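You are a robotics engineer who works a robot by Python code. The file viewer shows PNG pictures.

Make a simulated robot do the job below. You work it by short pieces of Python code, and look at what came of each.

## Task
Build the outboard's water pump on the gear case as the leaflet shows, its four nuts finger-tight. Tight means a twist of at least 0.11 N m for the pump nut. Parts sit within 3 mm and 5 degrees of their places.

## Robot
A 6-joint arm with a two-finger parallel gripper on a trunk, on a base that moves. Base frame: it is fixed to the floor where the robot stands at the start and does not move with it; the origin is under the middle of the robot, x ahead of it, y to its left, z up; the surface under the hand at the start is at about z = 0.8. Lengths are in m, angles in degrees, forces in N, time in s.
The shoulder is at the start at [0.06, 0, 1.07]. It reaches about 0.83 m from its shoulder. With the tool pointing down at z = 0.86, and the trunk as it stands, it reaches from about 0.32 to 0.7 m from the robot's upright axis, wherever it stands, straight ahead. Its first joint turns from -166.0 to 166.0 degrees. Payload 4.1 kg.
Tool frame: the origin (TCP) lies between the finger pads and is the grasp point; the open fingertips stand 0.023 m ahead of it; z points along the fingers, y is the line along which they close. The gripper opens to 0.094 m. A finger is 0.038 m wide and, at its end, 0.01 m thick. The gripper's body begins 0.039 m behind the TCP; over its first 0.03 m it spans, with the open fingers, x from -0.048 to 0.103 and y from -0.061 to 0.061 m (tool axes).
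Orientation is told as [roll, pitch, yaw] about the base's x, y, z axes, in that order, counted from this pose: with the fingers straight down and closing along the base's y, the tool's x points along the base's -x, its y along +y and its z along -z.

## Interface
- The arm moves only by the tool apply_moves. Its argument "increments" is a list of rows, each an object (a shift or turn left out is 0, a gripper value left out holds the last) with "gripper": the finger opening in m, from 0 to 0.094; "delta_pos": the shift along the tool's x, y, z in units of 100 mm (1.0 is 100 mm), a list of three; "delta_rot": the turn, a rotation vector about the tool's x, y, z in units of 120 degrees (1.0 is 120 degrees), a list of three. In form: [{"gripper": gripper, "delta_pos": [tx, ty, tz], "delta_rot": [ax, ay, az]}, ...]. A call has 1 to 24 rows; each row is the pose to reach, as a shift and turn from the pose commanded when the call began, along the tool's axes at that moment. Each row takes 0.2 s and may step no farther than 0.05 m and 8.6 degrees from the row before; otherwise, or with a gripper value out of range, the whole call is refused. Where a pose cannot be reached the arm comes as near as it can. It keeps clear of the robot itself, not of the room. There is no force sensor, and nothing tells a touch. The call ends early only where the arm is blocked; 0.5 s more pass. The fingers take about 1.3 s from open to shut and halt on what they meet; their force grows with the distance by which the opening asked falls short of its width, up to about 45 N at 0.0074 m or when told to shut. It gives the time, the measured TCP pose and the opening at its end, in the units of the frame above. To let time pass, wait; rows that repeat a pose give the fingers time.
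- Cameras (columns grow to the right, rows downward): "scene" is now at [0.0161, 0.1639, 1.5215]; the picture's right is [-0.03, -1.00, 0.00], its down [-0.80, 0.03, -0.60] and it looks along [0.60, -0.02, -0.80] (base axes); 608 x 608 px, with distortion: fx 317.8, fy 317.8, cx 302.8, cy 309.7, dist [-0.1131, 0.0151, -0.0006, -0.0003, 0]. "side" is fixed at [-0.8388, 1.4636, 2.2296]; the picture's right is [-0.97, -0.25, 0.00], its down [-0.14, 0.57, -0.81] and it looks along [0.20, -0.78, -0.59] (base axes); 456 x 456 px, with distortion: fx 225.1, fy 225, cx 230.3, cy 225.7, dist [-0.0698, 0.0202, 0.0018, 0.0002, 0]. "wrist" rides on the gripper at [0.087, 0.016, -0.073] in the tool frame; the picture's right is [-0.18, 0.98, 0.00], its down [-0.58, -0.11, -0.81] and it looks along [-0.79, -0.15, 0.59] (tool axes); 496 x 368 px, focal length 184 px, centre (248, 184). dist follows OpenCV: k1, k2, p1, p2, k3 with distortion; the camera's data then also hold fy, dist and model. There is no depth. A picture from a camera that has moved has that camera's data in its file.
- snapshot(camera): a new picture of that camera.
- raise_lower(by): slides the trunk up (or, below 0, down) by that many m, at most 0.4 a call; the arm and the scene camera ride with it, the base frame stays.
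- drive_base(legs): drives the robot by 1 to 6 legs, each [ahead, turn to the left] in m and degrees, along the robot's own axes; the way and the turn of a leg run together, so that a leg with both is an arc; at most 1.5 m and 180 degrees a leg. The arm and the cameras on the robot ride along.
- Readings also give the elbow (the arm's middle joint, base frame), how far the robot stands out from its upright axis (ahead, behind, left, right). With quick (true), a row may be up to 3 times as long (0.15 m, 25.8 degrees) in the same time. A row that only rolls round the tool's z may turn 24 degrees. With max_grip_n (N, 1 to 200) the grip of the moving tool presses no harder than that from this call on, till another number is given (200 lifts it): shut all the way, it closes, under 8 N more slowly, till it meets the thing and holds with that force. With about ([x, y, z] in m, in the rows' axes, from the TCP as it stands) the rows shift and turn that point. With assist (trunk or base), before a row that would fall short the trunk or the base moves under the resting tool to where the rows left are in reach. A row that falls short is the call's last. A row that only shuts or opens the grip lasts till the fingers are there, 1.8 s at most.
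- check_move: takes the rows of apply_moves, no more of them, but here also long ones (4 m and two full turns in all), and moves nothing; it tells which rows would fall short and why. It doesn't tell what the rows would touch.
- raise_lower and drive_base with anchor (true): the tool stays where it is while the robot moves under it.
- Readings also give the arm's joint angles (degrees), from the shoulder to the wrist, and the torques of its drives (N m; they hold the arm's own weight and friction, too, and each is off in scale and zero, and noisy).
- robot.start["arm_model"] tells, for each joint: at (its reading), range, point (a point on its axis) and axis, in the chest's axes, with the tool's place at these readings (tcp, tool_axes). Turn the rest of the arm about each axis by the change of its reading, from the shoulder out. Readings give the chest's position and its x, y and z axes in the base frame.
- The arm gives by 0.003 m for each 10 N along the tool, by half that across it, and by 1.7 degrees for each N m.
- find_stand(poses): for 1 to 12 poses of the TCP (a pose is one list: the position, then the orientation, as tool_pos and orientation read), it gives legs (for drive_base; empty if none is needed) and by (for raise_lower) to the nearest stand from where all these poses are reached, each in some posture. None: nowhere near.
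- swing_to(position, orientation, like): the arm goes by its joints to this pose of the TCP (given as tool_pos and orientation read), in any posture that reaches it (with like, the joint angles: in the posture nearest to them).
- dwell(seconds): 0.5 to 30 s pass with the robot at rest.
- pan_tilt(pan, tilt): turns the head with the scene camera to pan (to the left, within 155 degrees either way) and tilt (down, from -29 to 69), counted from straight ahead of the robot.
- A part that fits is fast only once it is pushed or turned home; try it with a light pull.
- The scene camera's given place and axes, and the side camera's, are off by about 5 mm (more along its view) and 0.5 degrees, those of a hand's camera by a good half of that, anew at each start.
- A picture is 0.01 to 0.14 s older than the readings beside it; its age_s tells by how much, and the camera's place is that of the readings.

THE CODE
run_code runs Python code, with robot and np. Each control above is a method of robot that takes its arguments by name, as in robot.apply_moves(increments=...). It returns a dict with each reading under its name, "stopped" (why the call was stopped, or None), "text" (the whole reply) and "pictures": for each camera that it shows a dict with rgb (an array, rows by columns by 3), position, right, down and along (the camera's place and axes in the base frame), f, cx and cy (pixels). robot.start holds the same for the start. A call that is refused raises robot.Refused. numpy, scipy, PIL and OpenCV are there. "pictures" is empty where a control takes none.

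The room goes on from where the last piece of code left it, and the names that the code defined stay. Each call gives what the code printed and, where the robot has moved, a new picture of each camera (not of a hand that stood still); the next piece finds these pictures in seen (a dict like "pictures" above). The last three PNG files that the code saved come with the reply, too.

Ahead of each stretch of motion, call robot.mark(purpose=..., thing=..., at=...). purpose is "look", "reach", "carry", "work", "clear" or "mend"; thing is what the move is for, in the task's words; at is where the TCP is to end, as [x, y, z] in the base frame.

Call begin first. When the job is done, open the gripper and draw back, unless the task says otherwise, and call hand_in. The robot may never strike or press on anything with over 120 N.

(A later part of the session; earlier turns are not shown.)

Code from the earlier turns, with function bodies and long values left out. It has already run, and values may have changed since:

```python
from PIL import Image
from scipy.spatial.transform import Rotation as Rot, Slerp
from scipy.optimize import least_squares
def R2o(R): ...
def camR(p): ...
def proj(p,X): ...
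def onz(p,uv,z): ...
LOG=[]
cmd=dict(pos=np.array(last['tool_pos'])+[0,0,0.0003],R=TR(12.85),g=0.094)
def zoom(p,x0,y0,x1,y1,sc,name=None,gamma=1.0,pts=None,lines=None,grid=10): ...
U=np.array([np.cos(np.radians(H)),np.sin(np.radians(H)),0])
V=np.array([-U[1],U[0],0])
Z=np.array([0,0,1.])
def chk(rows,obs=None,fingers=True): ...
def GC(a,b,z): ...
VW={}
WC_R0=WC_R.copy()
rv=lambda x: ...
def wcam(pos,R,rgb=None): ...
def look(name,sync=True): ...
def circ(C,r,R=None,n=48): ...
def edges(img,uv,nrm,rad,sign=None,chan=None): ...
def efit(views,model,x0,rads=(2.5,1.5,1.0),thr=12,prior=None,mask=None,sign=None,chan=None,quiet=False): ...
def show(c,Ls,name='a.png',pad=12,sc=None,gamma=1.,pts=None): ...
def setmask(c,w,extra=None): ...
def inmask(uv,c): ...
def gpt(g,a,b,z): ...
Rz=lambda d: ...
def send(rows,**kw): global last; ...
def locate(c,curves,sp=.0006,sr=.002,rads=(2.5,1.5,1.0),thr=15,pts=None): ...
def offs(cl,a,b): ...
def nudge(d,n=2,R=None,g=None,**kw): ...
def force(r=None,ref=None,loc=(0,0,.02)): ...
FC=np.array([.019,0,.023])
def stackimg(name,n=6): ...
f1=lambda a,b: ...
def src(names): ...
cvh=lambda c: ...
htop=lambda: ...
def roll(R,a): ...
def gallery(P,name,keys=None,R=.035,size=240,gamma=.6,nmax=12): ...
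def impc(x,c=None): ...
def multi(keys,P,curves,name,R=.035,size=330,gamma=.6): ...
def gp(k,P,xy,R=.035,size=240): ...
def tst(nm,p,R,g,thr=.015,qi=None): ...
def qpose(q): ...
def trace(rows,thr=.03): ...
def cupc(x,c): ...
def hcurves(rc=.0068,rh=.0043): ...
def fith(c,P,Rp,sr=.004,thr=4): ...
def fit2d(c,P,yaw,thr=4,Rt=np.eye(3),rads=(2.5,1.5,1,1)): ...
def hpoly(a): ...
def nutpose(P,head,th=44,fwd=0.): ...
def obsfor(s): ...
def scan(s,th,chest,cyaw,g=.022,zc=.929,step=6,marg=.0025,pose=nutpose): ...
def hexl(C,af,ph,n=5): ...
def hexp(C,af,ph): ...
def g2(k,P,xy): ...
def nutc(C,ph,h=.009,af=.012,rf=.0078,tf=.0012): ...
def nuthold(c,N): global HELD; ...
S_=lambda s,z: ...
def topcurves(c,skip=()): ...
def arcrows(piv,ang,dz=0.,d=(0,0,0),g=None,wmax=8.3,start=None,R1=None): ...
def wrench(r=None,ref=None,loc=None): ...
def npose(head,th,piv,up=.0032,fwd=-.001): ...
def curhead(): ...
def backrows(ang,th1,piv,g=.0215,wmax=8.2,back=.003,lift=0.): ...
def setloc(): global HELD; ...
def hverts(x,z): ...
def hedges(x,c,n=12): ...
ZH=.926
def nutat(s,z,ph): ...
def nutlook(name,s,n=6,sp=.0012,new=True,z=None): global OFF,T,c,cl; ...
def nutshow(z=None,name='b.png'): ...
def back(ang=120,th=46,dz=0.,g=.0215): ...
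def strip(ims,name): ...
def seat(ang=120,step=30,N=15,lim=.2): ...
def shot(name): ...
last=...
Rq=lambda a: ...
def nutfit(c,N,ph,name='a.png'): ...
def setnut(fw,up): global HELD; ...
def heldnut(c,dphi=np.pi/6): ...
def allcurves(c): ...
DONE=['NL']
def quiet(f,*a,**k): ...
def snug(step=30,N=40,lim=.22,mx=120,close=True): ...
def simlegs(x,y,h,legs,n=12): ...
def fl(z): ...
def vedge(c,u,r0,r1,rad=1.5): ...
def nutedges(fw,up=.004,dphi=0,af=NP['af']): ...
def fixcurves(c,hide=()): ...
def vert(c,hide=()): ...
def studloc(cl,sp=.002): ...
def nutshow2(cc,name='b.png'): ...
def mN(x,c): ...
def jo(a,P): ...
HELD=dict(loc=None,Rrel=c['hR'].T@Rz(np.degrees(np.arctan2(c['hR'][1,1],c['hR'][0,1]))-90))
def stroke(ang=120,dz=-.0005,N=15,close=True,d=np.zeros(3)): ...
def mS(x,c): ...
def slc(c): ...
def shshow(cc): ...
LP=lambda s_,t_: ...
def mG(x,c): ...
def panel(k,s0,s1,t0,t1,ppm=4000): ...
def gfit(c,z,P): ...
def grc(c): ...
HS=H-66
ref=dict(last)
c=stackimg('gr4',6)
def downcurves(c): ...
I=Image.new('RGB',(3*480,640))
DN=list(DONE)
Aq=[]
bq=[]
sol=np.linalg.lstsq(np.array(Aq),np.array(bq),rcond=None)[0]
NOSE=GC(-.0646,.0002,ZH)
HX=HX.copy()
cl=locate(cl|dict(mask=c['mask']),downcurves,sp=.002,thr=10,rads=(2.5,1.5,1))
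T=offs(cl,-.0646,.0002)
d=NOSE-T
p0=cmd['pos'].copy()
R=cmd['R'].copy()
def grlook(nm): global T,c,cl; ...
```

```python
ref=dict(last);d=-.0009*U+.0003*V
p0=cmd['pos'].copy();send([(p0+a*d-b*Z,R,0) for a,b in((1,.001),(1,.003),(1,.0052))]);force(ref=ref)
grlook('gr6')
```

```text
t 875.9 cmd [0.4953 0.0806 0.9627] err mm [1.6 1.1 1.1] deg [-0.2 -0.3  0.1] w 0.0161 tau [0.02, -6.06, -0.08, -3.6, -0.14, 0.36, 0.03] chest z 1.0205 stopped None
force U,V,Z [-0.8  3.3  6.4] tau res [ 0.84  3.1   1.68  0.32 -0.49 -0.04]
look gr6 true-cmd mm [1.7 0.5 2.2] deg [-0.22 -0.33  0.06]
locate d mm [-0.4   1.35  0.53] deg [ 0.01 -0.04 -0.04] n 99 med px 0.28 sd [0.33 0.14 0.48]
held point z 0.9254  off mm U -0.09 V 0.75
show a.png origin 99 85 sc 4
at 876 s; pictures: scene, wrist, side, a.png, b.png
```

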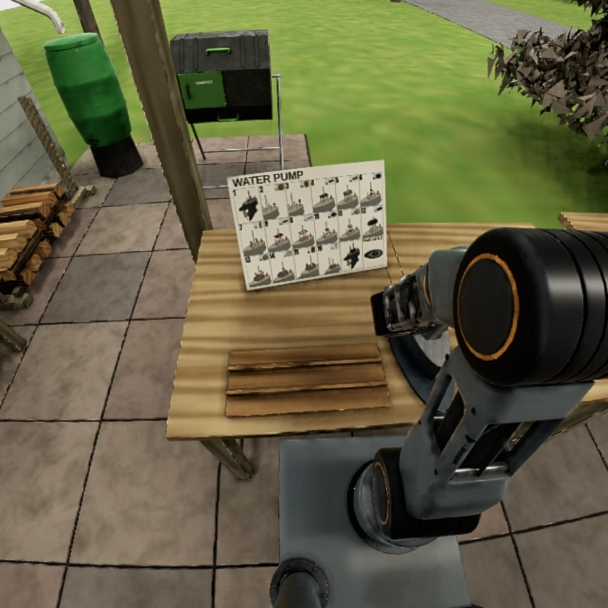

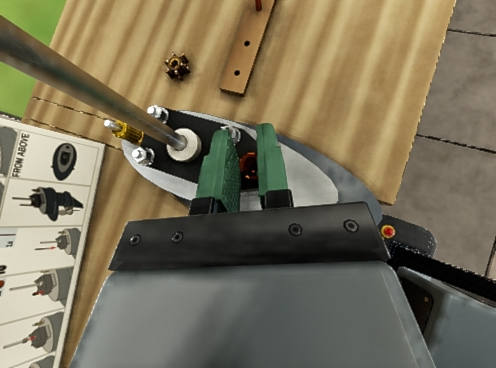

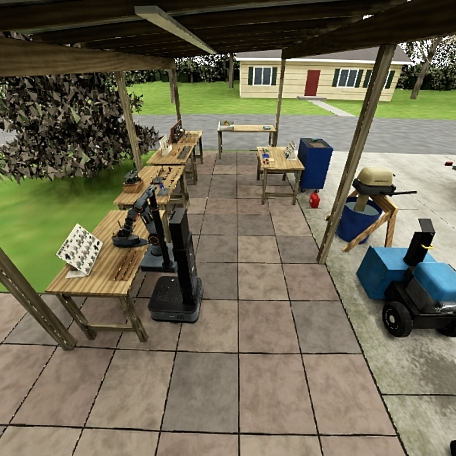

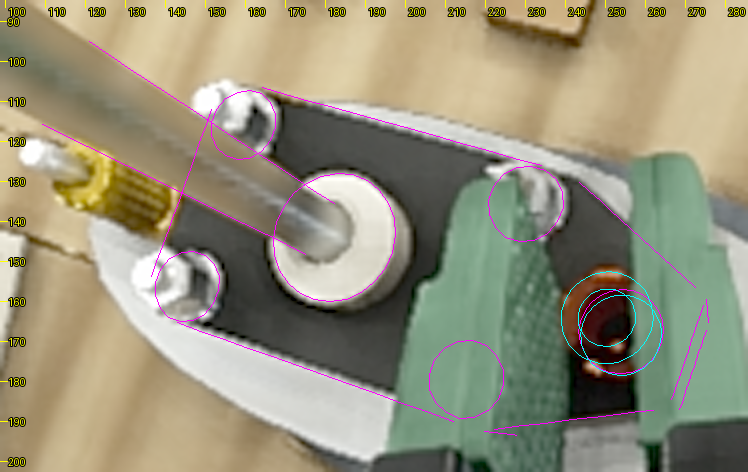

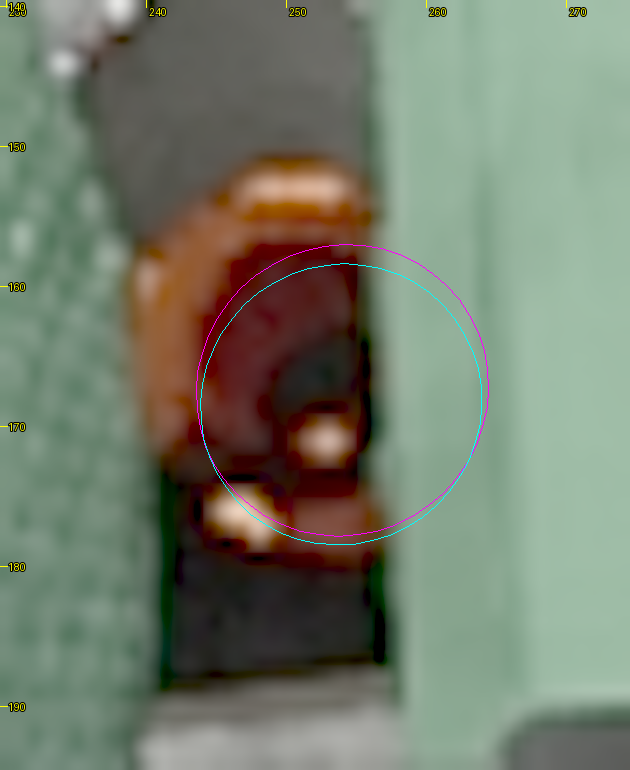

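```python
nudge(.0008*V-.0002*U-.0018*Z,2);force(ref=ref)
grlook('gr7')
```

```text
t 876.4 cmd [0.495  0.0813 0.9609] err mm [1.7 0.5 2.8] deg [-0.4 -0.6 -0. ] w 0.0161 tau [-1.2, -5.35, -0.06, -1.79, 0.49, -0.22, -0.02] chest z 1.0205 stopped None
force U,V,Z [ 3.3 -2.4  7.6] tau res [-0.38  3.82  3.48  0.95 -1.07 -0.09]
look gr7 true-cmd mm [ 1.6 -0.   3.8] deg [-0.43 -0.58 -0.03]
locate d mm [-0.09  1.22  0.58] deg [ 0.01 -0.03 -0.  ] n 98 med px 0.34 sd [0.34 0.14 0.48]
held point z 0.9253  off mm U -0.17 V 0.66
show a.png origin 99 85 sc 4
at 876 s; pictures: scene, wrist, side, a.png, b.png
```

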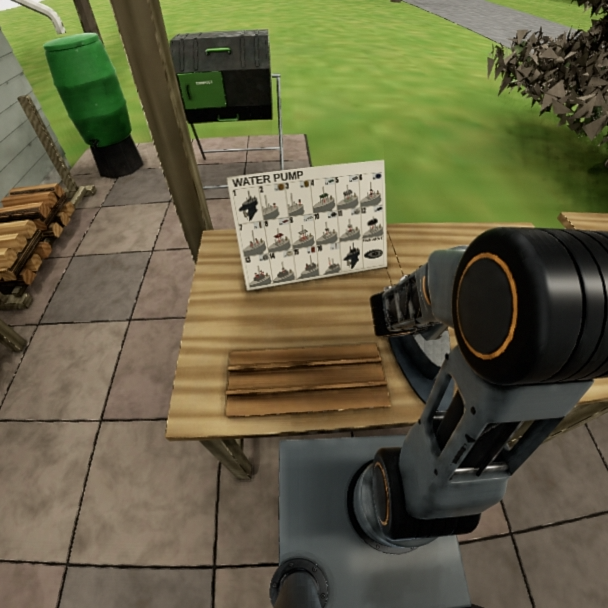

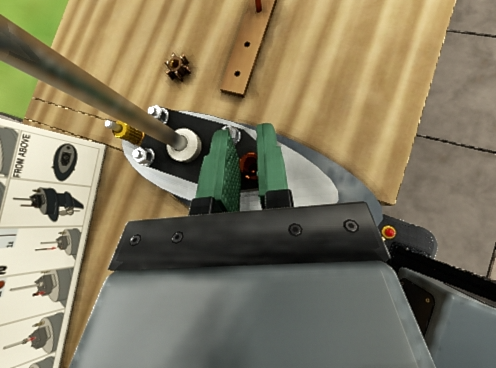

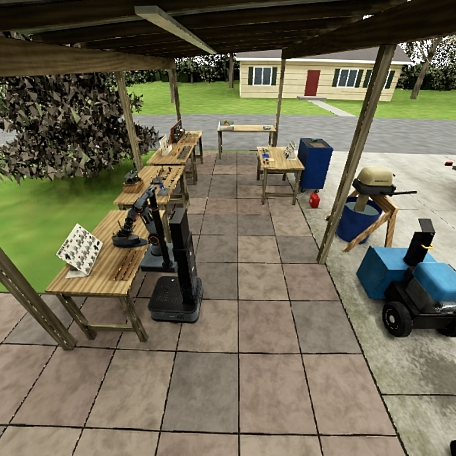

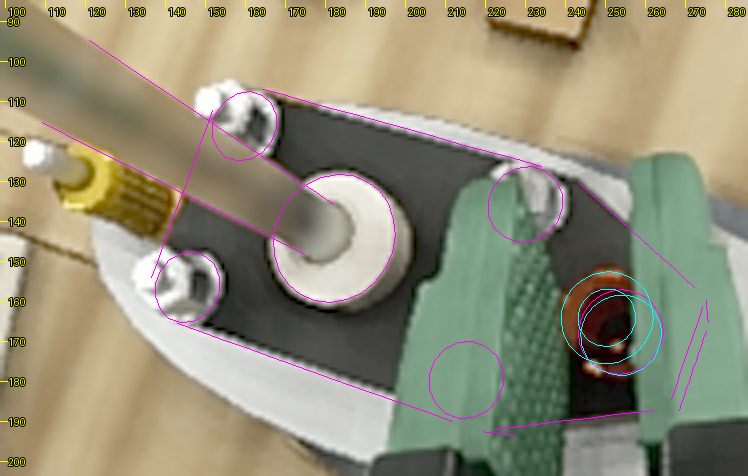

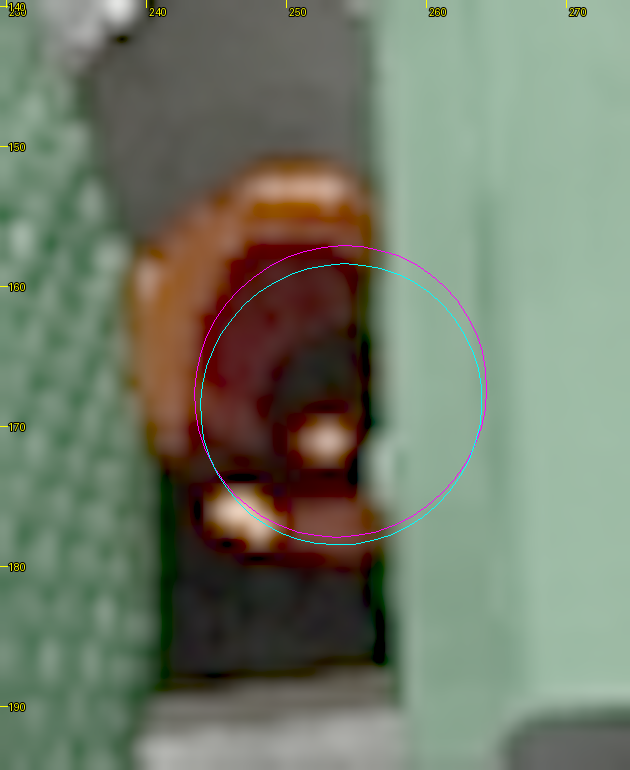

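```python
p0=cmd['pos'].copy();d=.0005*U-.0017*V
send([(p0+a*d+b*Z,R,0) for a,b in((.3,.0022),(.7,.0026),(1,.0026),(1,.0018))]);force(ref=ref)
grlook('gr8')
```

```text
t 877.4 cmd [0.4958 0.0798 0.9627] err mm [1.  1.8 1.1] deg [-0.3 -0.4 -0.1] w 0.0161 tau [0.09, -5.39, 0.09, -2.72, 0.27, 0.51, -0.04] chest z 1.0204 stopped None
force U,V,Z [2.2 2.2 6.1] tau res [ 0.91  3.74  2.57  0.73 -0.34 -0.11]
look gr8 true-cmd mm [1.2 2.1 2. ] deg [-0.25 -0.43 -0.03]
locate d mm [-0.48  0.57  0.54] deg [ 0.03 -0.03 -0.  ] n 91 med px 0.3 sd [0.33 0.14 0.47]
held point z 0.9252  off mm U -0.14 V 0.70
show a.png origin 99 85 sc 4
at 877 s; pictures: scene, wrist, side, a.png, b.png
```

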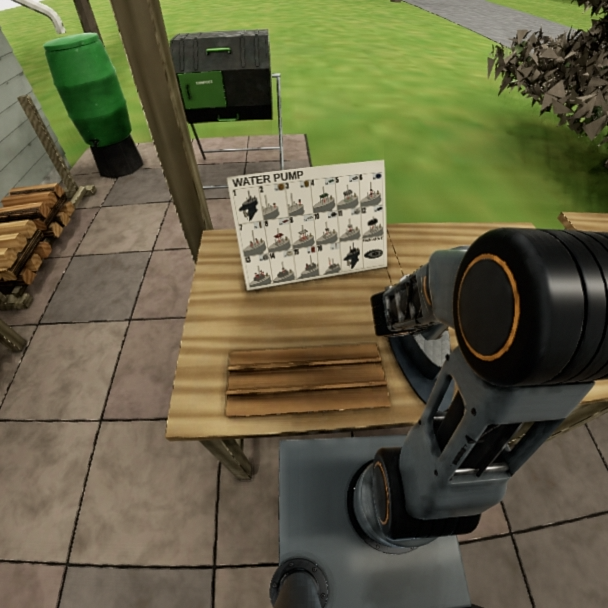

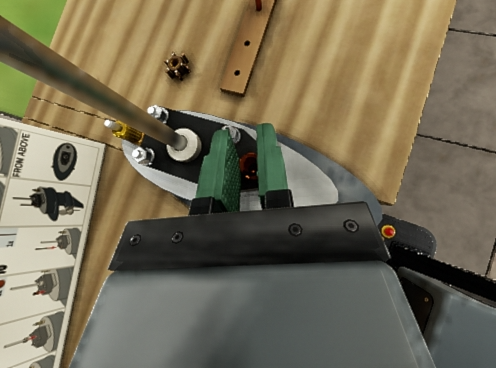

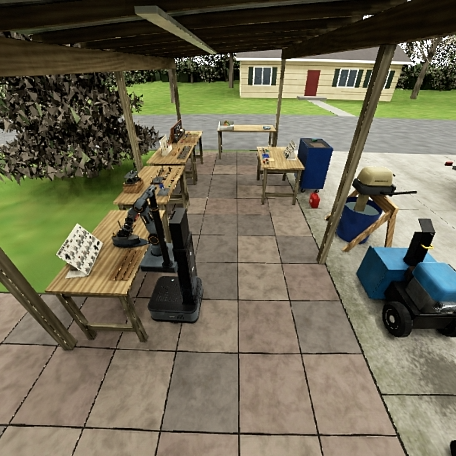

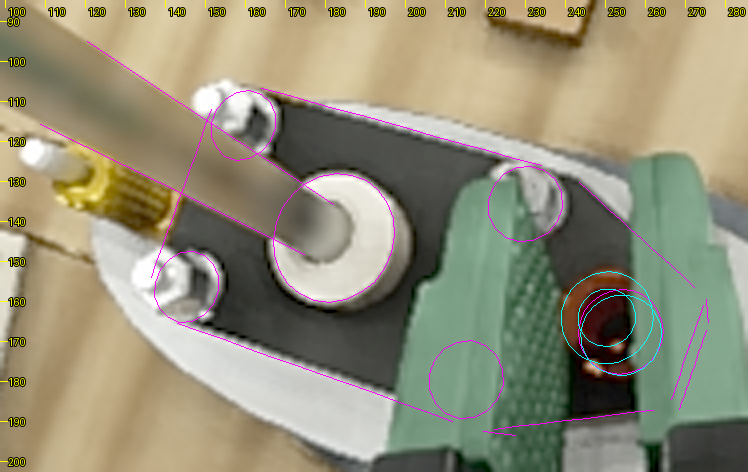

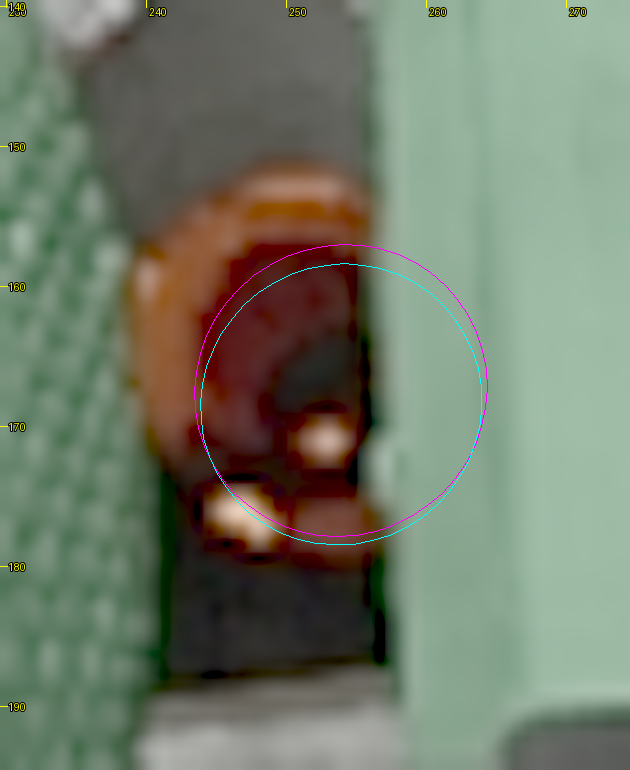

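```python
nudge(.0040*Z,3);force(ref=ref)
grlook('gr9')
```

```text
t 878.4 cmd [0.4958 0.0798 0.9667] err mm [ 1.7  0.4 -0.6] deg [-0.2 -0.1 -0. ] w 0.0161 tau [-1.01, -8.78, 0.05, -5.4, -0.46, 0.83, 0.06] chest z 1.0203 stopped None
force U,V,Z [ 0.1 -0.5 -0.2] tau res [-0.19  0.28 -0.07  0.01 -0.01 -0.01]
look gr9 true-cmd mm [1.1 0.3 0.2] deg [-0.27 -0.16 -0.02]
locate d mm [-0.33  0.96  0.44] deg [ 0.03 -0.03  0.01] n 92 med px 0.33 sd [0.36 0.15 0.55]
held point z 0.9273  off mm U -0.62 V -0.62
show a.png origin 101 89 sc 4
at 878 s; pictures: scene, wrist, side, a.png, b.png
```

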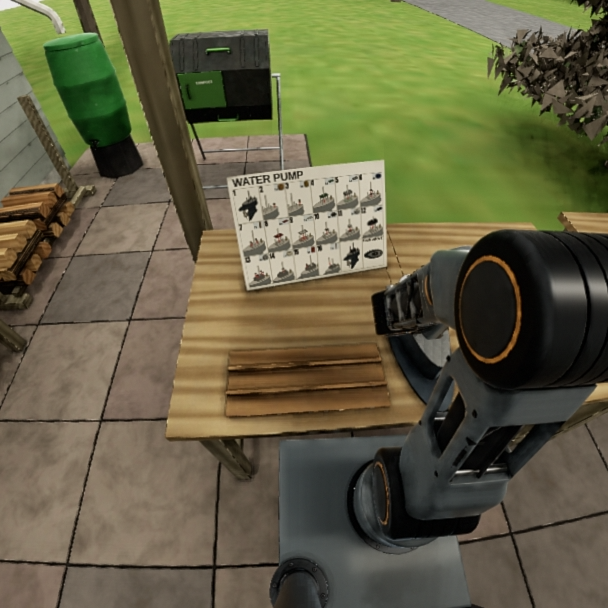

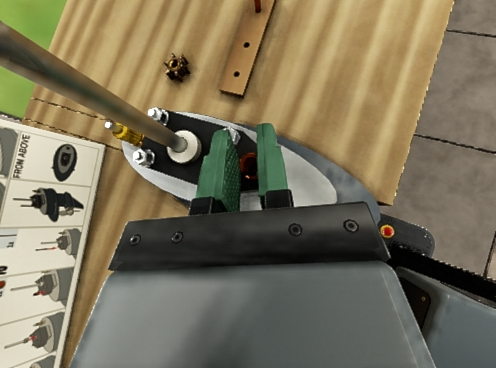

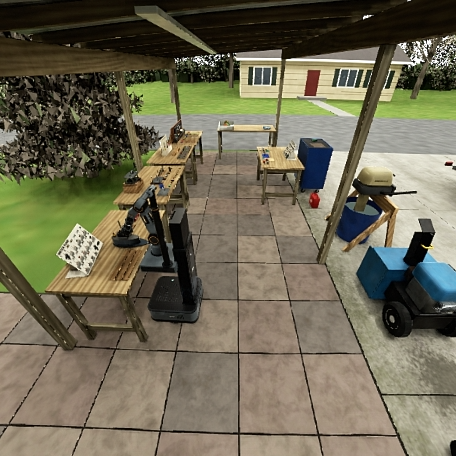

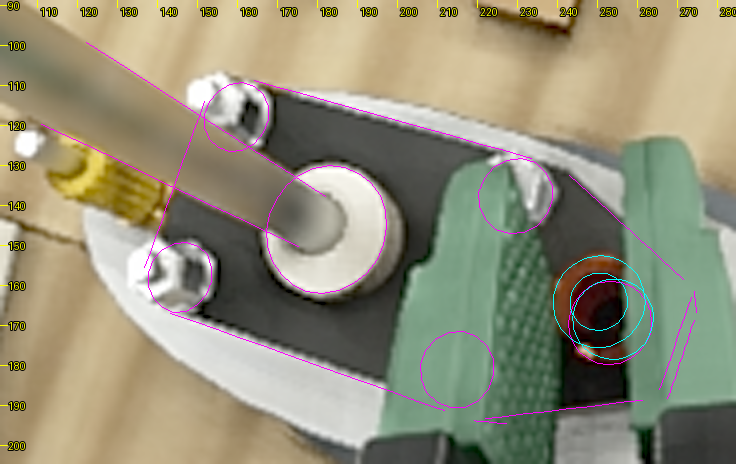

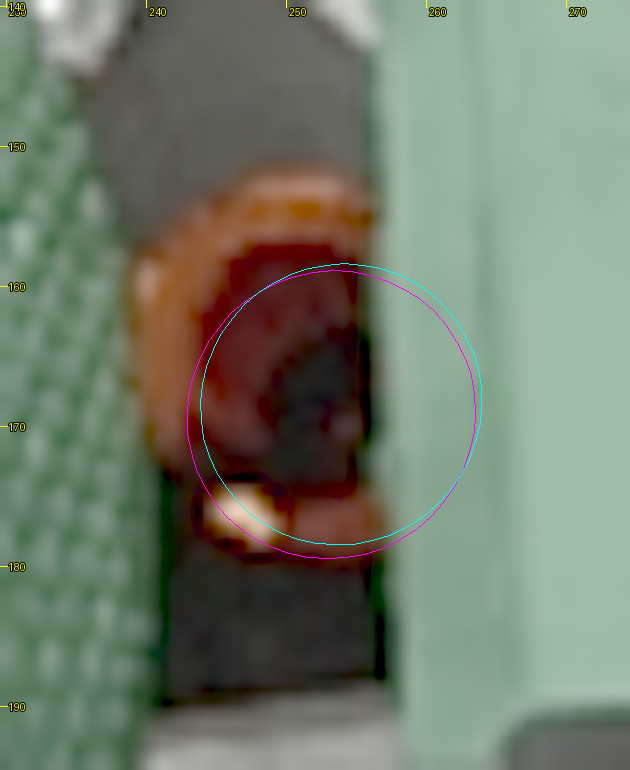

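```python
p0=cmd['pos'].copy();d=.0007*U
send([(p0+a*d-b*Z,R,0) for a,b in((1,0),(1,.0008),(1,.002),(1,.0032),(1,.0042))]);force(ref=ref)
grlook('gr10')
```

```text
t 879.6 cmd [0.4965 0.0799 0.9625] err mm [1.6 1.5 2.8] deg [-0.5 -0.5 -0.2] w 0.0161 tau [-1.95, -6.17, -0.06, -4.04, -0.06, 0.12, 0.13] chest z 1.0204 stopped None
force U,V,Z [ 1.1 -3.3  3.6] tau res [-1.13  3.07  1.24  0.4  -0.73  0.06]
look gr10 true-cmd mm [1.6 0.7 3.1] deg [-0.48 -0.42 -0.12]
locate d mm [-0.25  1.06 -0.11] deg [-0.02 -0.04 -0.  ] n 81 med px 0.22 sd [0.29 0.14 0.47]
held point z 0.9255  off mm U 0.94 V -0.45
show a.png origin 100 87 sc 4
at 880 s; pictures: scene, wrist, side, a.png, b.png
```

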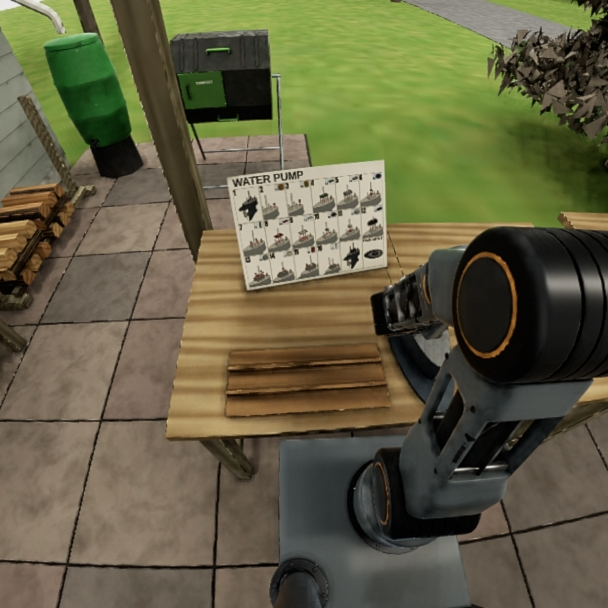

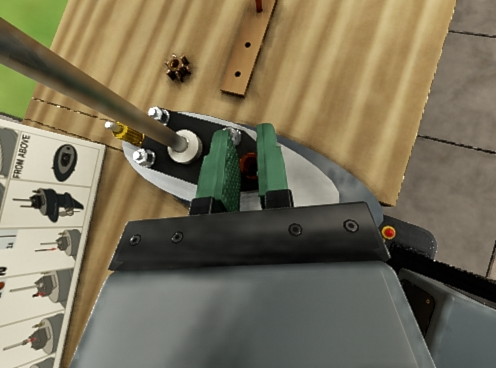

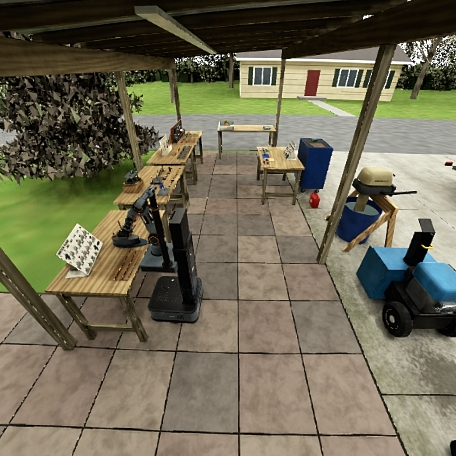

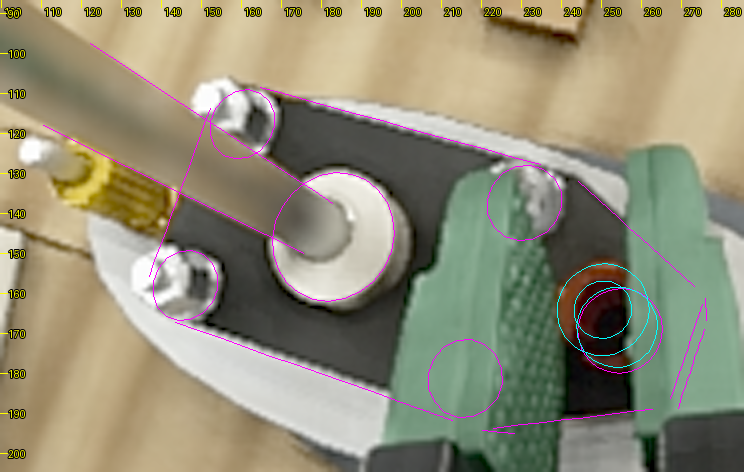

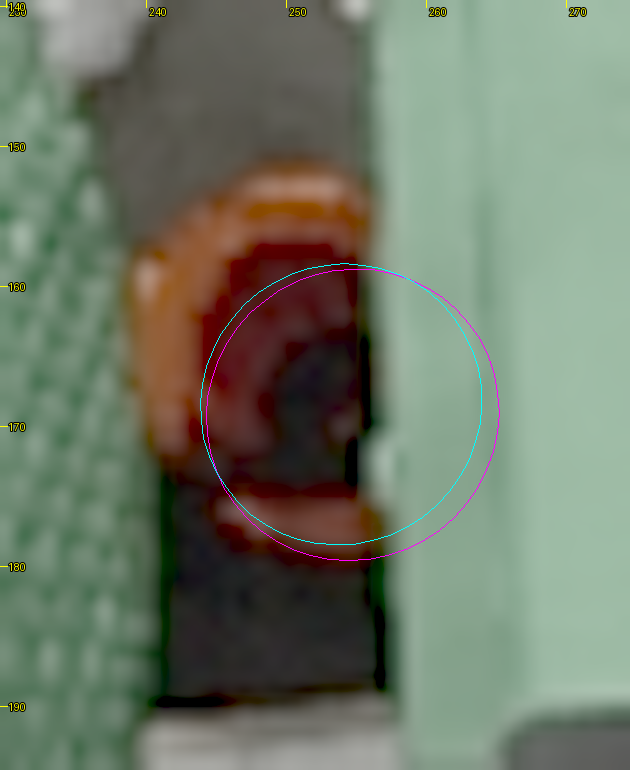

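```python
def hfit(keys,x0,free,thr=8):
    cs=[dict(VW[k]['cl']) for k in keys];n=len(keys);x0=np.array(x0);free=list(free)
    for cc,k in zip(cs,keys): quiet(setmask,cc,VW[k]['r']['gripper_width'],[np.vstack([circ(cc['hp']+cc['hR']@(FC+[0,0,0])+zz*Z,.011) for zz in(-.006,.006)])])
    y=np.r_[np.zeros(len(free)+1),np.zeros(6*n)]
    def unpack(y):
        x=x0.copy();x[free]+=y[:len(free)];return x,y[len(free)],[dict(wcam(cc['hp']+y[len(free)+1+6*i:][:3],rv(y[len(free)+1+6*i:][3:6])@cc['hR'],cc['rgb']),mask=cc['mask']) for i,cc in enumerate(cs)]
    def model(x,hb,c0):
        L=hedges(x,c0,n=14);L[-1]=circ(gpt(hverts(x,ZH)[1],x[6],hb,x[8]),x[7],n=40);return L
    for rad in(3,2,1.3):
        x,hb,cams=unpack(y);TT=[]
        for cc in cams:
            Ls=[proj(cc,L) for L in model(x,hb,cc)];uv=np.vstack(Ls);t=np.vstack([np.gradient(L,axis=0) for L in Ls]);t/=np.linalg.norm(t,axis=1)[:,None];nr=np.c_[t[:,1],-t[:,0]]
            d,g=edges(cc['rgb'],uv,nr,rad);ok=(g>thr)&(uv[:,0]>2)&(uv[:,0]<493)&(uv[:,1]>2)&(uv[:,1]<365)&inmask(uv,cc);TT.append((uv+d[:,None]*nr,nr,ok,cc))
        def f(y):
            x,hb,cams=unpack(y);r=[(((proj(cc,np.vstack(model(x,hb,c0)))-t)*nr).sum(1))[ok]/.3 for cc,(t,nr,ok,c0) in zip(cams,TT)]
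            pr=y[len(free)+1:].reshape(n,6)/[.003,.003,.003,.004,.004,.004];return np.concatenate(r+[pr.ravel(),y[:len(free)+1]/.003])
        r=least_squares(f,y,loss='soft_l1',x_scale=1e-3);y=r.x
    x,hb,cams=unpack(y);sd=np.sqrt(np.diag(np.linalg.inv(r.jac.T@r.jac)))
    print('shape',(x*1000).round(2),'hole b',round(hb*1000,2),'sd',(sd[:len(free)+1]*1000).round(2),'med',np.median(abs(r.fun)).round(2)*.3);return x,hb,cams
keys=['nr1','nr3','nr6','fl1','fl3']
X2,hb,cams=hfit(keys,HX,(3,4,5,6,7))
ims=[show(cc,[L for L in hedges(X2,cc)],None,pad=4,gamma=.5,sc=4) for cc in(cams[0],cams[2],cams[3])]
I=Image.new('RGB',(max(i.width for i in ims),sum(i.height for i in ims)));yy=0
for i in ims: I.paste(i,(0,yy));yy+=i.height
I.save('a.png');print(HX*1000)
```

```text
shape [ -1.    -0.2   -8.37 -40.52 -76.07  12.04 -61.22   8.71 926.  ] hole b -0.06 sd [0.2  0.13 0.06 0.1  0.03 0.05] med 0.153
show None origin 43 9 sc 4
show None origin 208 0 sc 4
show None origin 0 4 sc 4
[ -1.      -0.2     -8.3749 -41.77   -78.2044  12.055  -63.6      8.9154 926.    ]
at 880 s; pictures: a.png
```

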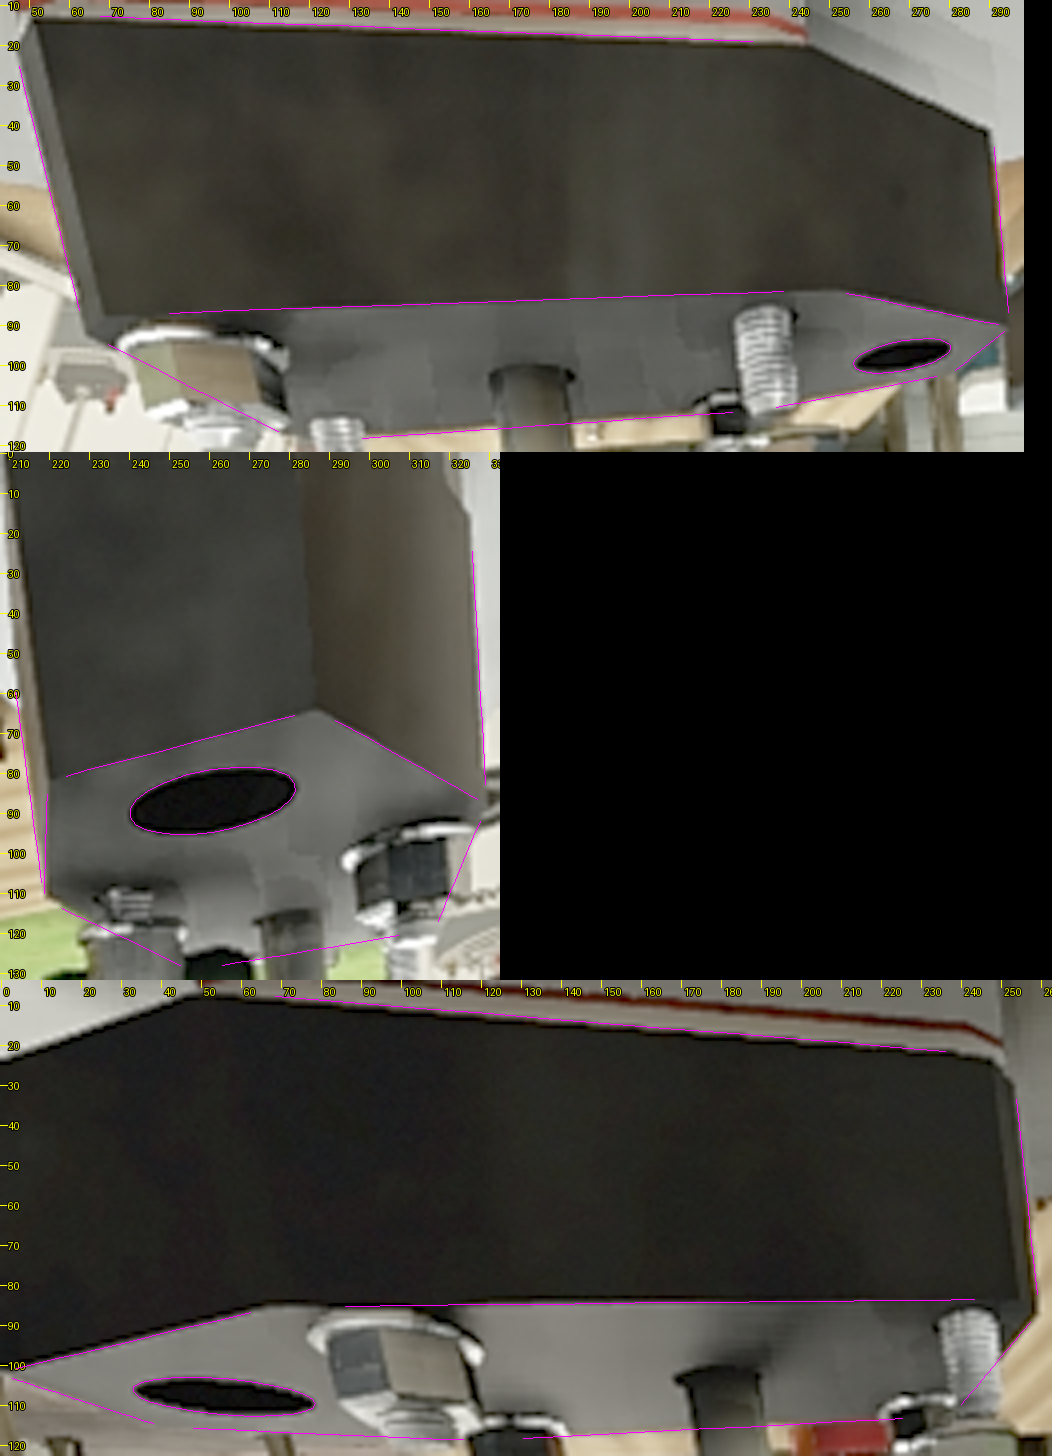

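```python
def nosefit(k,showit=False,D=.01745):
    c0=dict(VW[k]['cal']);quiet(setmask,c0,.0161,[np.vstack(grc(c0))]);cc=quiet(locate,c0,downcurves,sp=.002,thr=10,rads=(4,2.5,1.5,1))
    Vt,g=hverts(HX,ZH);A_=[];b_=[];pts=[];info=[]
    for (i,j),(u0,u1) in(((3,4),(242.5,255)),((6,5),(246,255.5))):
        L=np.linspace(Vt[i],Vt[j],120);uv=proj(cc,L);m=(uv[:,0]>u0)&(uv[:,0]<u1)
        t=np.gradient(uv,axis=0);t/=np.linalg.norm(t,axis=1)[:,None];nr=np.c_[t[:,1],-t[:,0]]
        d,gd=edges(cc['rgb'],uv[m],nr[m],2);ok=gd>15;E=(uv[m]+d[:,None]*nr[m])[ok];pts.append(E)
        P=np.array([onz(cc,e,ZH) for e in E]);e=(Vt[j]-Vt[i])/np.linalg.norm(Vt[j]-Vt[i]);n=np.cross(Z,e);n*=np.sign((Vt[i]-NOSE)@n)
        dist=(P-NOSE)@n;A_.append([n@U,n@V]);b_.append(np.median(dist)-D);info.append((int(ok.sum()),round(np.median(dist)*1000,2),round(dist.std()*1000,2)))
    hc=np.linalg.solve(A_,b_);T=cc['hp']+cc['hR']@HELD['loc']-NOSE
    print(k,info,'hole rel model',(hc*1000).round(2),'grommet rel hole',((np.array([T@U,T@V])-hc)*1000).round(2),'z %.4f'%(T[2]+ZH))
    if showit: zoom(cc,228,118,268,198,11,'a.png',gamma=.55,pts=np.vstack(pts)[::4],lines=[(proj(cc,L),1) for L in hedges(HX,cc)])
for k in('gr4','gr5','gr6','gr7','gr8','gr9'): nosefit(k)
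nosefit('gr10',True)
```

```text
gr4 [(2, np.float64(18.91), np.float64(0.03)), (36, np.float64(17.8), np.float64(0.19))] hole rel model [-2.11  0.63] grommet rel hole [4.69 0.16] z 0.9367
gr5 [(5, np.float64(17.31), np.float64(0.06)), (35, np.float64(17.83), np.float64(0.06))] hole rel model [-0.28 -0.29] grommet rel hole [ 1.24 -0.07] z 0.9288
gr6 [(11, np.float64(17.06), np.float64(0.07)), (34, np.float64(17.62), np.float64(0.08))] hole rel model [ 0.25 -0.31] grommet rel hole [-0.34  1.06] z 0.9254
gr7 [(7, np.float64(17.03), np.float64(0.04)), (34, np.float64(17.69), np.float64(0.06))] hole rel model [ 0.21 -0.37] grommet rel hole [-0.37  1.02] z 0.9253
gr8 [(5, np.float64(17.0), np.float64(0.01)), (34, np.float64(17.62), np.float64(0.06))] hole rel model [ 0.32 -0.34] grommet rel hole [-0.46  1.05] z 0.9252
gr9 [(5, np.float64(18.79), np.float64(0.02)), (34, np.float64(17.78), np.float64(0.05))] hole rel model [-1.94  0.58] grommet rel hole [ 1.32 -1.2 ] z 0.9273
gr10 [(15, np.float64(17.22), np.float64(0.16)), (34, np.float64(17.87), np.float64(0.12))] hole rel model [-0.23 -0.36] grommet rel hole [ 1.17 -0.09] z 0.9255
at 880 s; pictures: a.png
```

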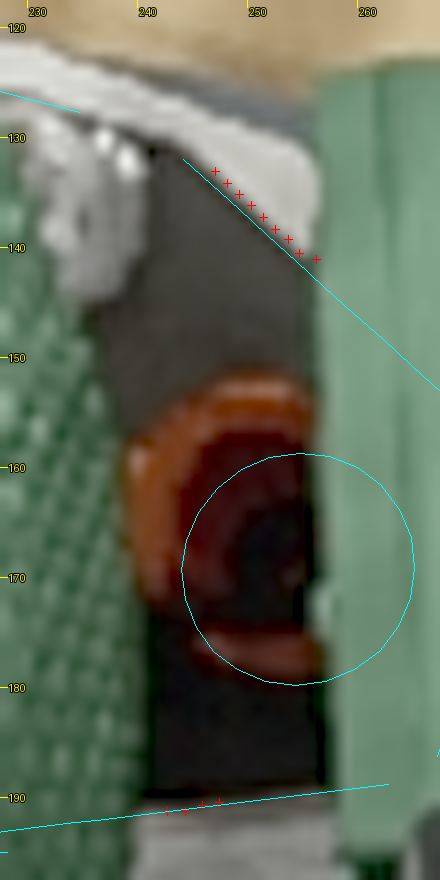

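```python
NOSE=GC(-.0646,-.00013,ZH)
p0=cmd['pos'].copy();d=-.00095*U+.00015*V
send([(p0+a*d+b*Z,R,0) for a,b in((0,.003),(.5,.0046),(1,.0046),(1,.0036),(1,.0024),(1,.0012))]);force(ref=ref)
def grlook(nm):
    global c,cl,T
    c=look(nm,sync=False);c=stackimg(nm,5);setmask(c,last['gripper_width'],[np.vstack(grc(c))])
    cl=locate(c,downcurves,sp=.002,thr=10,rads=(4,2.5,1.5,1));T=offs(cl,-.0646,-.00013)
    zoom(cl,230,130,275,195,12,'b.png',gamma=.45,lines=[(proj(cl,circ(NOSE,.0088)),0)]+[(proj(cl,L),1) for L in grc(cl)[2:]])
grlook('gr11')
```

```text
t 881.0 cmd [0.4955 0.0799 0.9637] err mm [0.5 2.3 0.5] deg [-0.3 -0.2 -0. ] w 0.0161 tau [-1.82, -6.88, 0.03, -4.16, -0.25, 0.45, 0.16] chest z 1.0204 stopped None
force U,V,Z [ 1.4 -3.1  1.6] tau res [-1.    2.24  1.11  0.21 -0.4   0.09]
look gr11 true-cmd mm [0.1 1.6 0.6] deg [-0.33 -0.23 -0.04]
locate d mm [0.08 0.04 1.07] deg [ 0.01 -0.02  0.01] n 94 med px 0.28 sd [0.3  0.14 0.47]
held point z 0.9253  off mm U -1.34 V 0.32
at 881 s; pictures: scene, wrist, side, b.png
```

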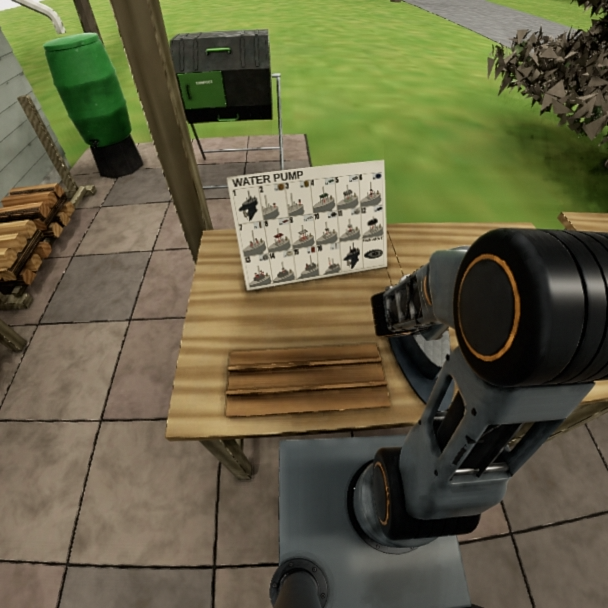

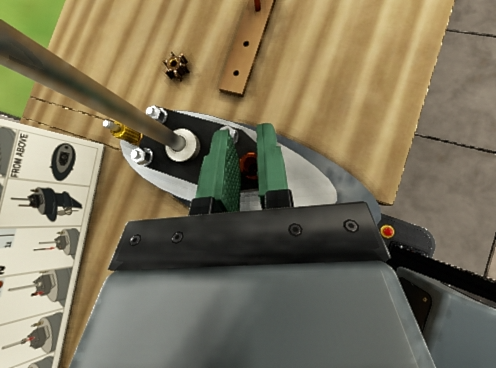

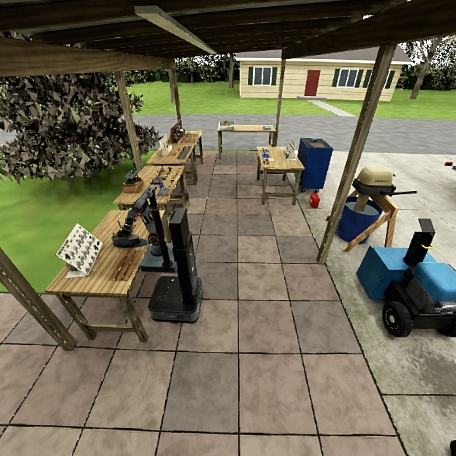

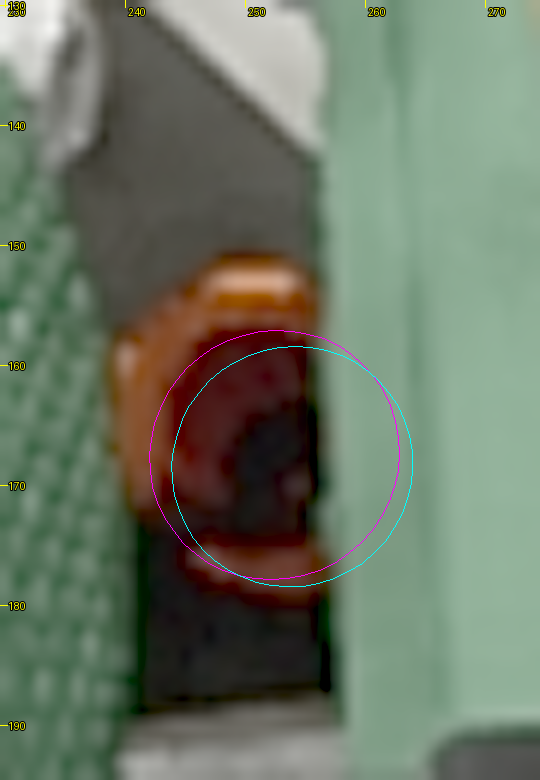

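```python
p0=cmd['pos'].copy();d=.0024*U-.0008*V
send([(p0+a*d+.0002*Z,R,0) for a in np.linspace(0,1,7)[1:]]);force(ref=ref)
grlook('gr12')
```

```text
t 882.3 cmd [0.4981 0.0796 0.9639] err mm [0.5 1.3 1.1] deg [-0.4 -0.1 -0.2] w 0.0161 tau [-1.91, -8.25, 0.0, -5.3, -0.48, 0.35, 0.12] chest z 1.0204 stopped None
force U,V,Z [-0.7 -2.6  1.2] tau res [-1.09  1.01 -0.01 -0.02 -0.5   0.05]
look gr12 true-cmd mm [0.  0.6 1.1] deg [-0.39 -0.13 -0.09]
locate d mm [-0.02  0.73  0.56] deg [ 0.06 -0.04 -0.05] n 92 med px 0.29 sd [0.31 0.14 0.49]
held point z 0.9255  off mm U 0.79 V -0.83
at 882 s; pictures: scene, wrist, side, b.png
```

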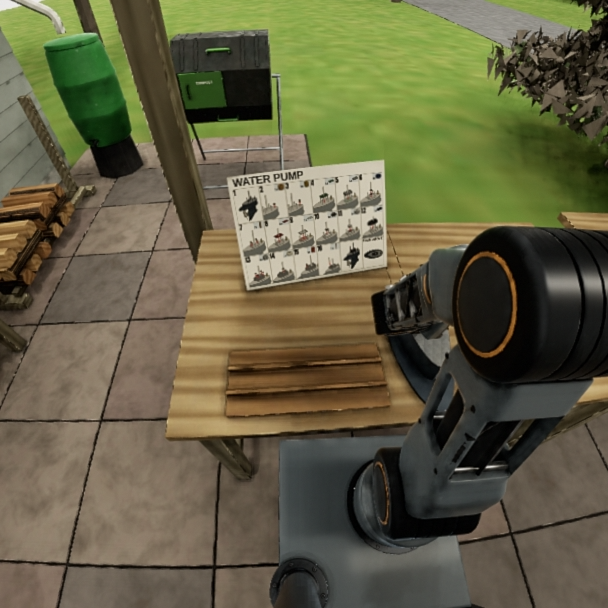

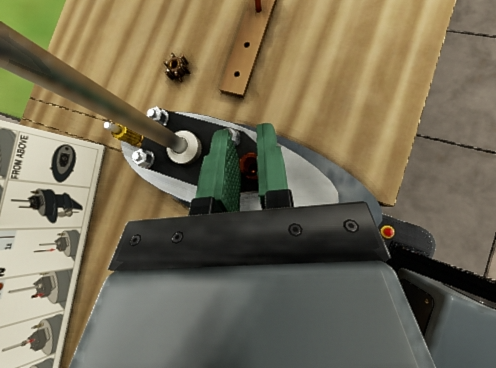

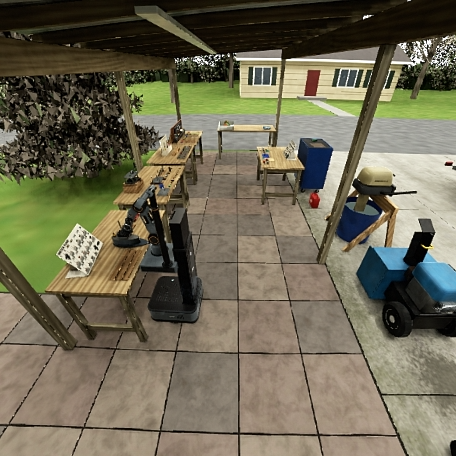

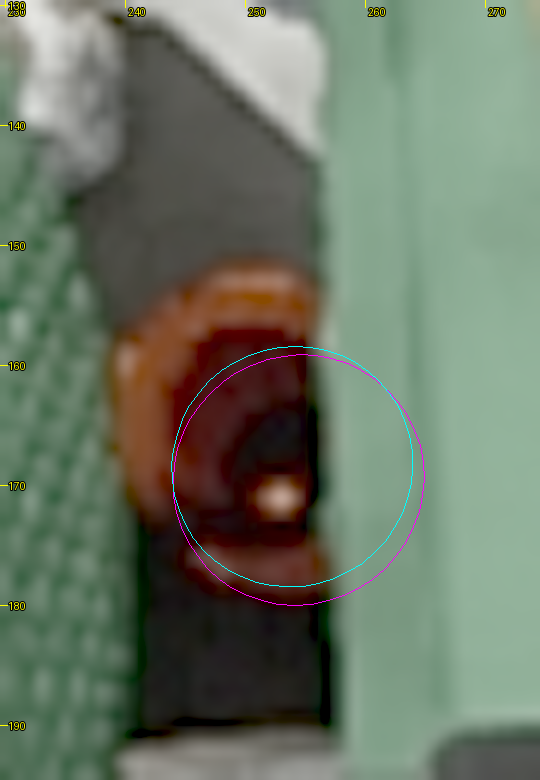

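```python
robot.mark(purpose='mend',thing='grommet into the housing',at=list(cmd['pos']))
HELD['loc']=HELD['loc']+HELD['Rrel']@[-.00075,0,.0005]
hd=Rz(HS)@[1,0,0];lat=Rz(HS)@[0,1,0]
T=offs(cl,-.0646,-.00013);R0=cmd['R'].copy();B0=cmd['pos']+R0@HELD['loc']
d=NOSE-.0008*hd-T;d[2]=0;d-=.0004*U;print(d*1000)
def tiltrow(B,ang,g=0): Rt=rv(np.radians(ang)*lat)@R0;return (B-Rt@HELD['loc'],Rt,g)
rows=[tiltrow(B0+a*d+b*Z,t) for a,b,t in((0,.0028,1.5),(.5,.0042,5),(1,.0045,8.5),(1,.0035,10),(1,.002,10),(1,.0005,10),(1,-.0008,10))]
print(np.degrees(np.arccos(-rows[-1][1][2,2])));assert chk([(p,R,.017) for p,R,g in rows])
send(rows);force(ref=ref)
grlook('gr13')
```

```text
held point z 0.9260  off mm U 0.48 V -0.14
[-1.3691  0.5825  0.    ]
49.04677543746311
rows 7 ik 0 q end [  6.    2.6   0.  141.2 -84.   40.3 -51. ] max step 5.8 clear {'shaft': (0.0346, 'finger', 4), 'studs': (0.0129, 'finger', 0), 'stack': (0.009, 'finger', 6), 'nuts': (0.0102, 'finger', 6), 'sling': (0.0323, 'finger', 6)}
t 884.0 cmd [0.5009 0.0746 0.9642] err mm [1.4 1.8 2.2] deg [-52.4  15.9 122.4] w 0.0161 tau [-1.74, -6.52, 0.23, -4.13, 0.02, 0.08, 0.05] chest z 1.0205 stopped None
force U,V,Z [ 1.2 -2.8  4.1] tau res [-0.92  2.31  1.67  0.48 -0.56 -0.02]
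look gr13 true-cmd mm [1.5 0.8 2.6] deg [-26.53   7.76  61.13]
locate d mm [-1.05  1.73  1.01] deg [ 0.02 -0.02 -0.  ] n 39 med px 0.27 sd [0.25 0.2  0.5 ]
held point z 0.9314  off mm U 2.02 V -13.90
at 884 s; pictures: scene, wrist, side, b.png
```

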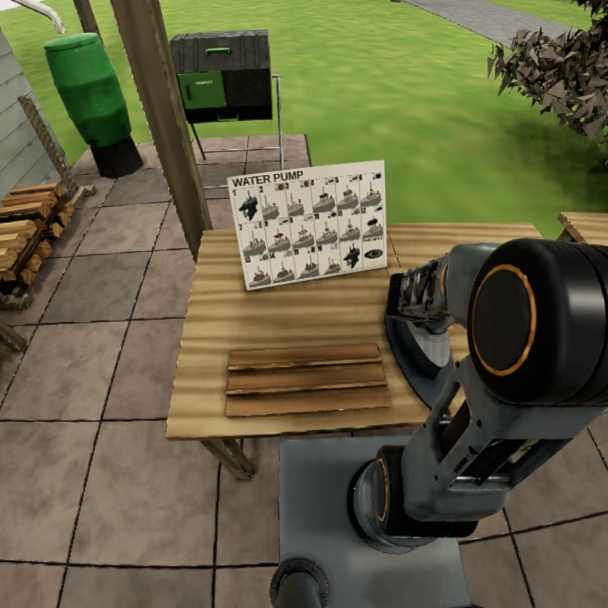

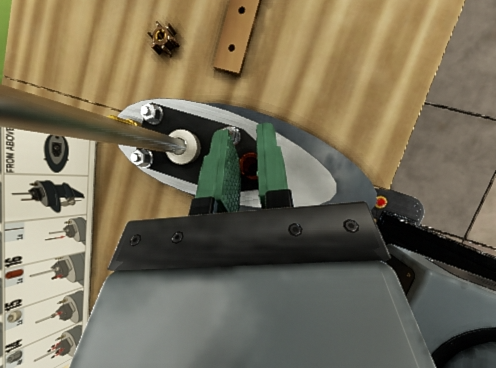

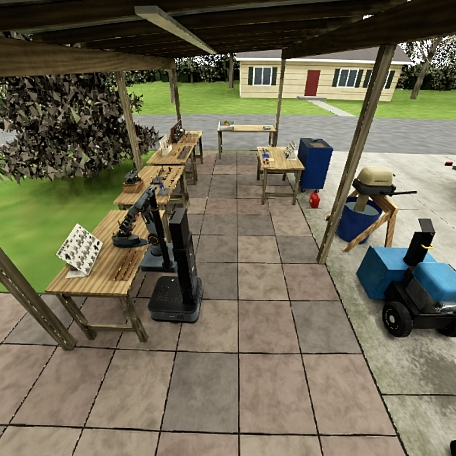

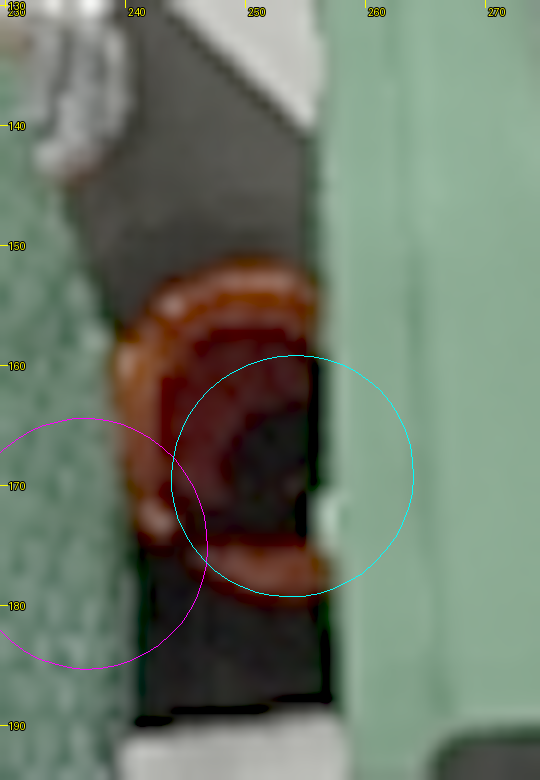

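```python
print(last['text']);print(R2o(cmd['R']));print(LOG[-2]['r']['orientation'],R2o(LOG[-2]['cmd']['R']))
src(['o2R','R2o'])
w=VW['gr13'];Rc=camR(w)@WC_R0.T;print(Rot.from_matrix(Rc@cmd['R'].T).as_rotvec(degrees=True),R2o(Rc))
print(Rot.from_matrix(qpose(np.array(last['joint angles']))[1]@cmd['R'].T).as_rotvec(degrees=True))
```

```text
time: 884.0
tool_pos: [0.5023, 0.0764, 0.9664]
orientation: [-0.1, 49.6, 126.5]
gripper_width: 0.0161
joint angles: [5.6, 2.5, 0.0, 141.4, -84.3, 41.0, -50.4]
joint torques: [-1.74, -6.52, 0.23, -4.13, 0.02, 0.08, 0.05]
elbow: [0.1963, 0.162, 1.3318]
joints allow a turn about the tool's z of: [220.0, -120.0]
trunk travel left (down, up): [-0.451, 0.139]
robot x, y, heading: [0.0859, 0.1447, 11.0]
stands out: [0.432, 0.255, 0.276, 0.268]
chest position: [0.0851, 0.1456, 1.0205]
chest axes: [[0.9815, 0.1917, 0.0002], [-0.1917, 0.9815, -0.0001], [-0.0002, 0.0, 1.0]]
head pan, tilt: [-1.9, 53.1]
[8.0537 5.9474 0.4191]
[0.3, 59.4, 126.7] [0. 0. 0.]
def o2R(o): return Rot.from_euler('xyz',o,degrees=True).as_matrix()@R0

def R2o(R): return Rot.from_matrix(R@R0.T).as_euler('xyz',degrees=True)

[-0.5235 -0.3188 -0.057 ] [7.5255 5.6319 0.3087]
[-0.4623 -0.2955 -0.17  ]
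at 884 s; pictures: none, as the robot has not moved
```

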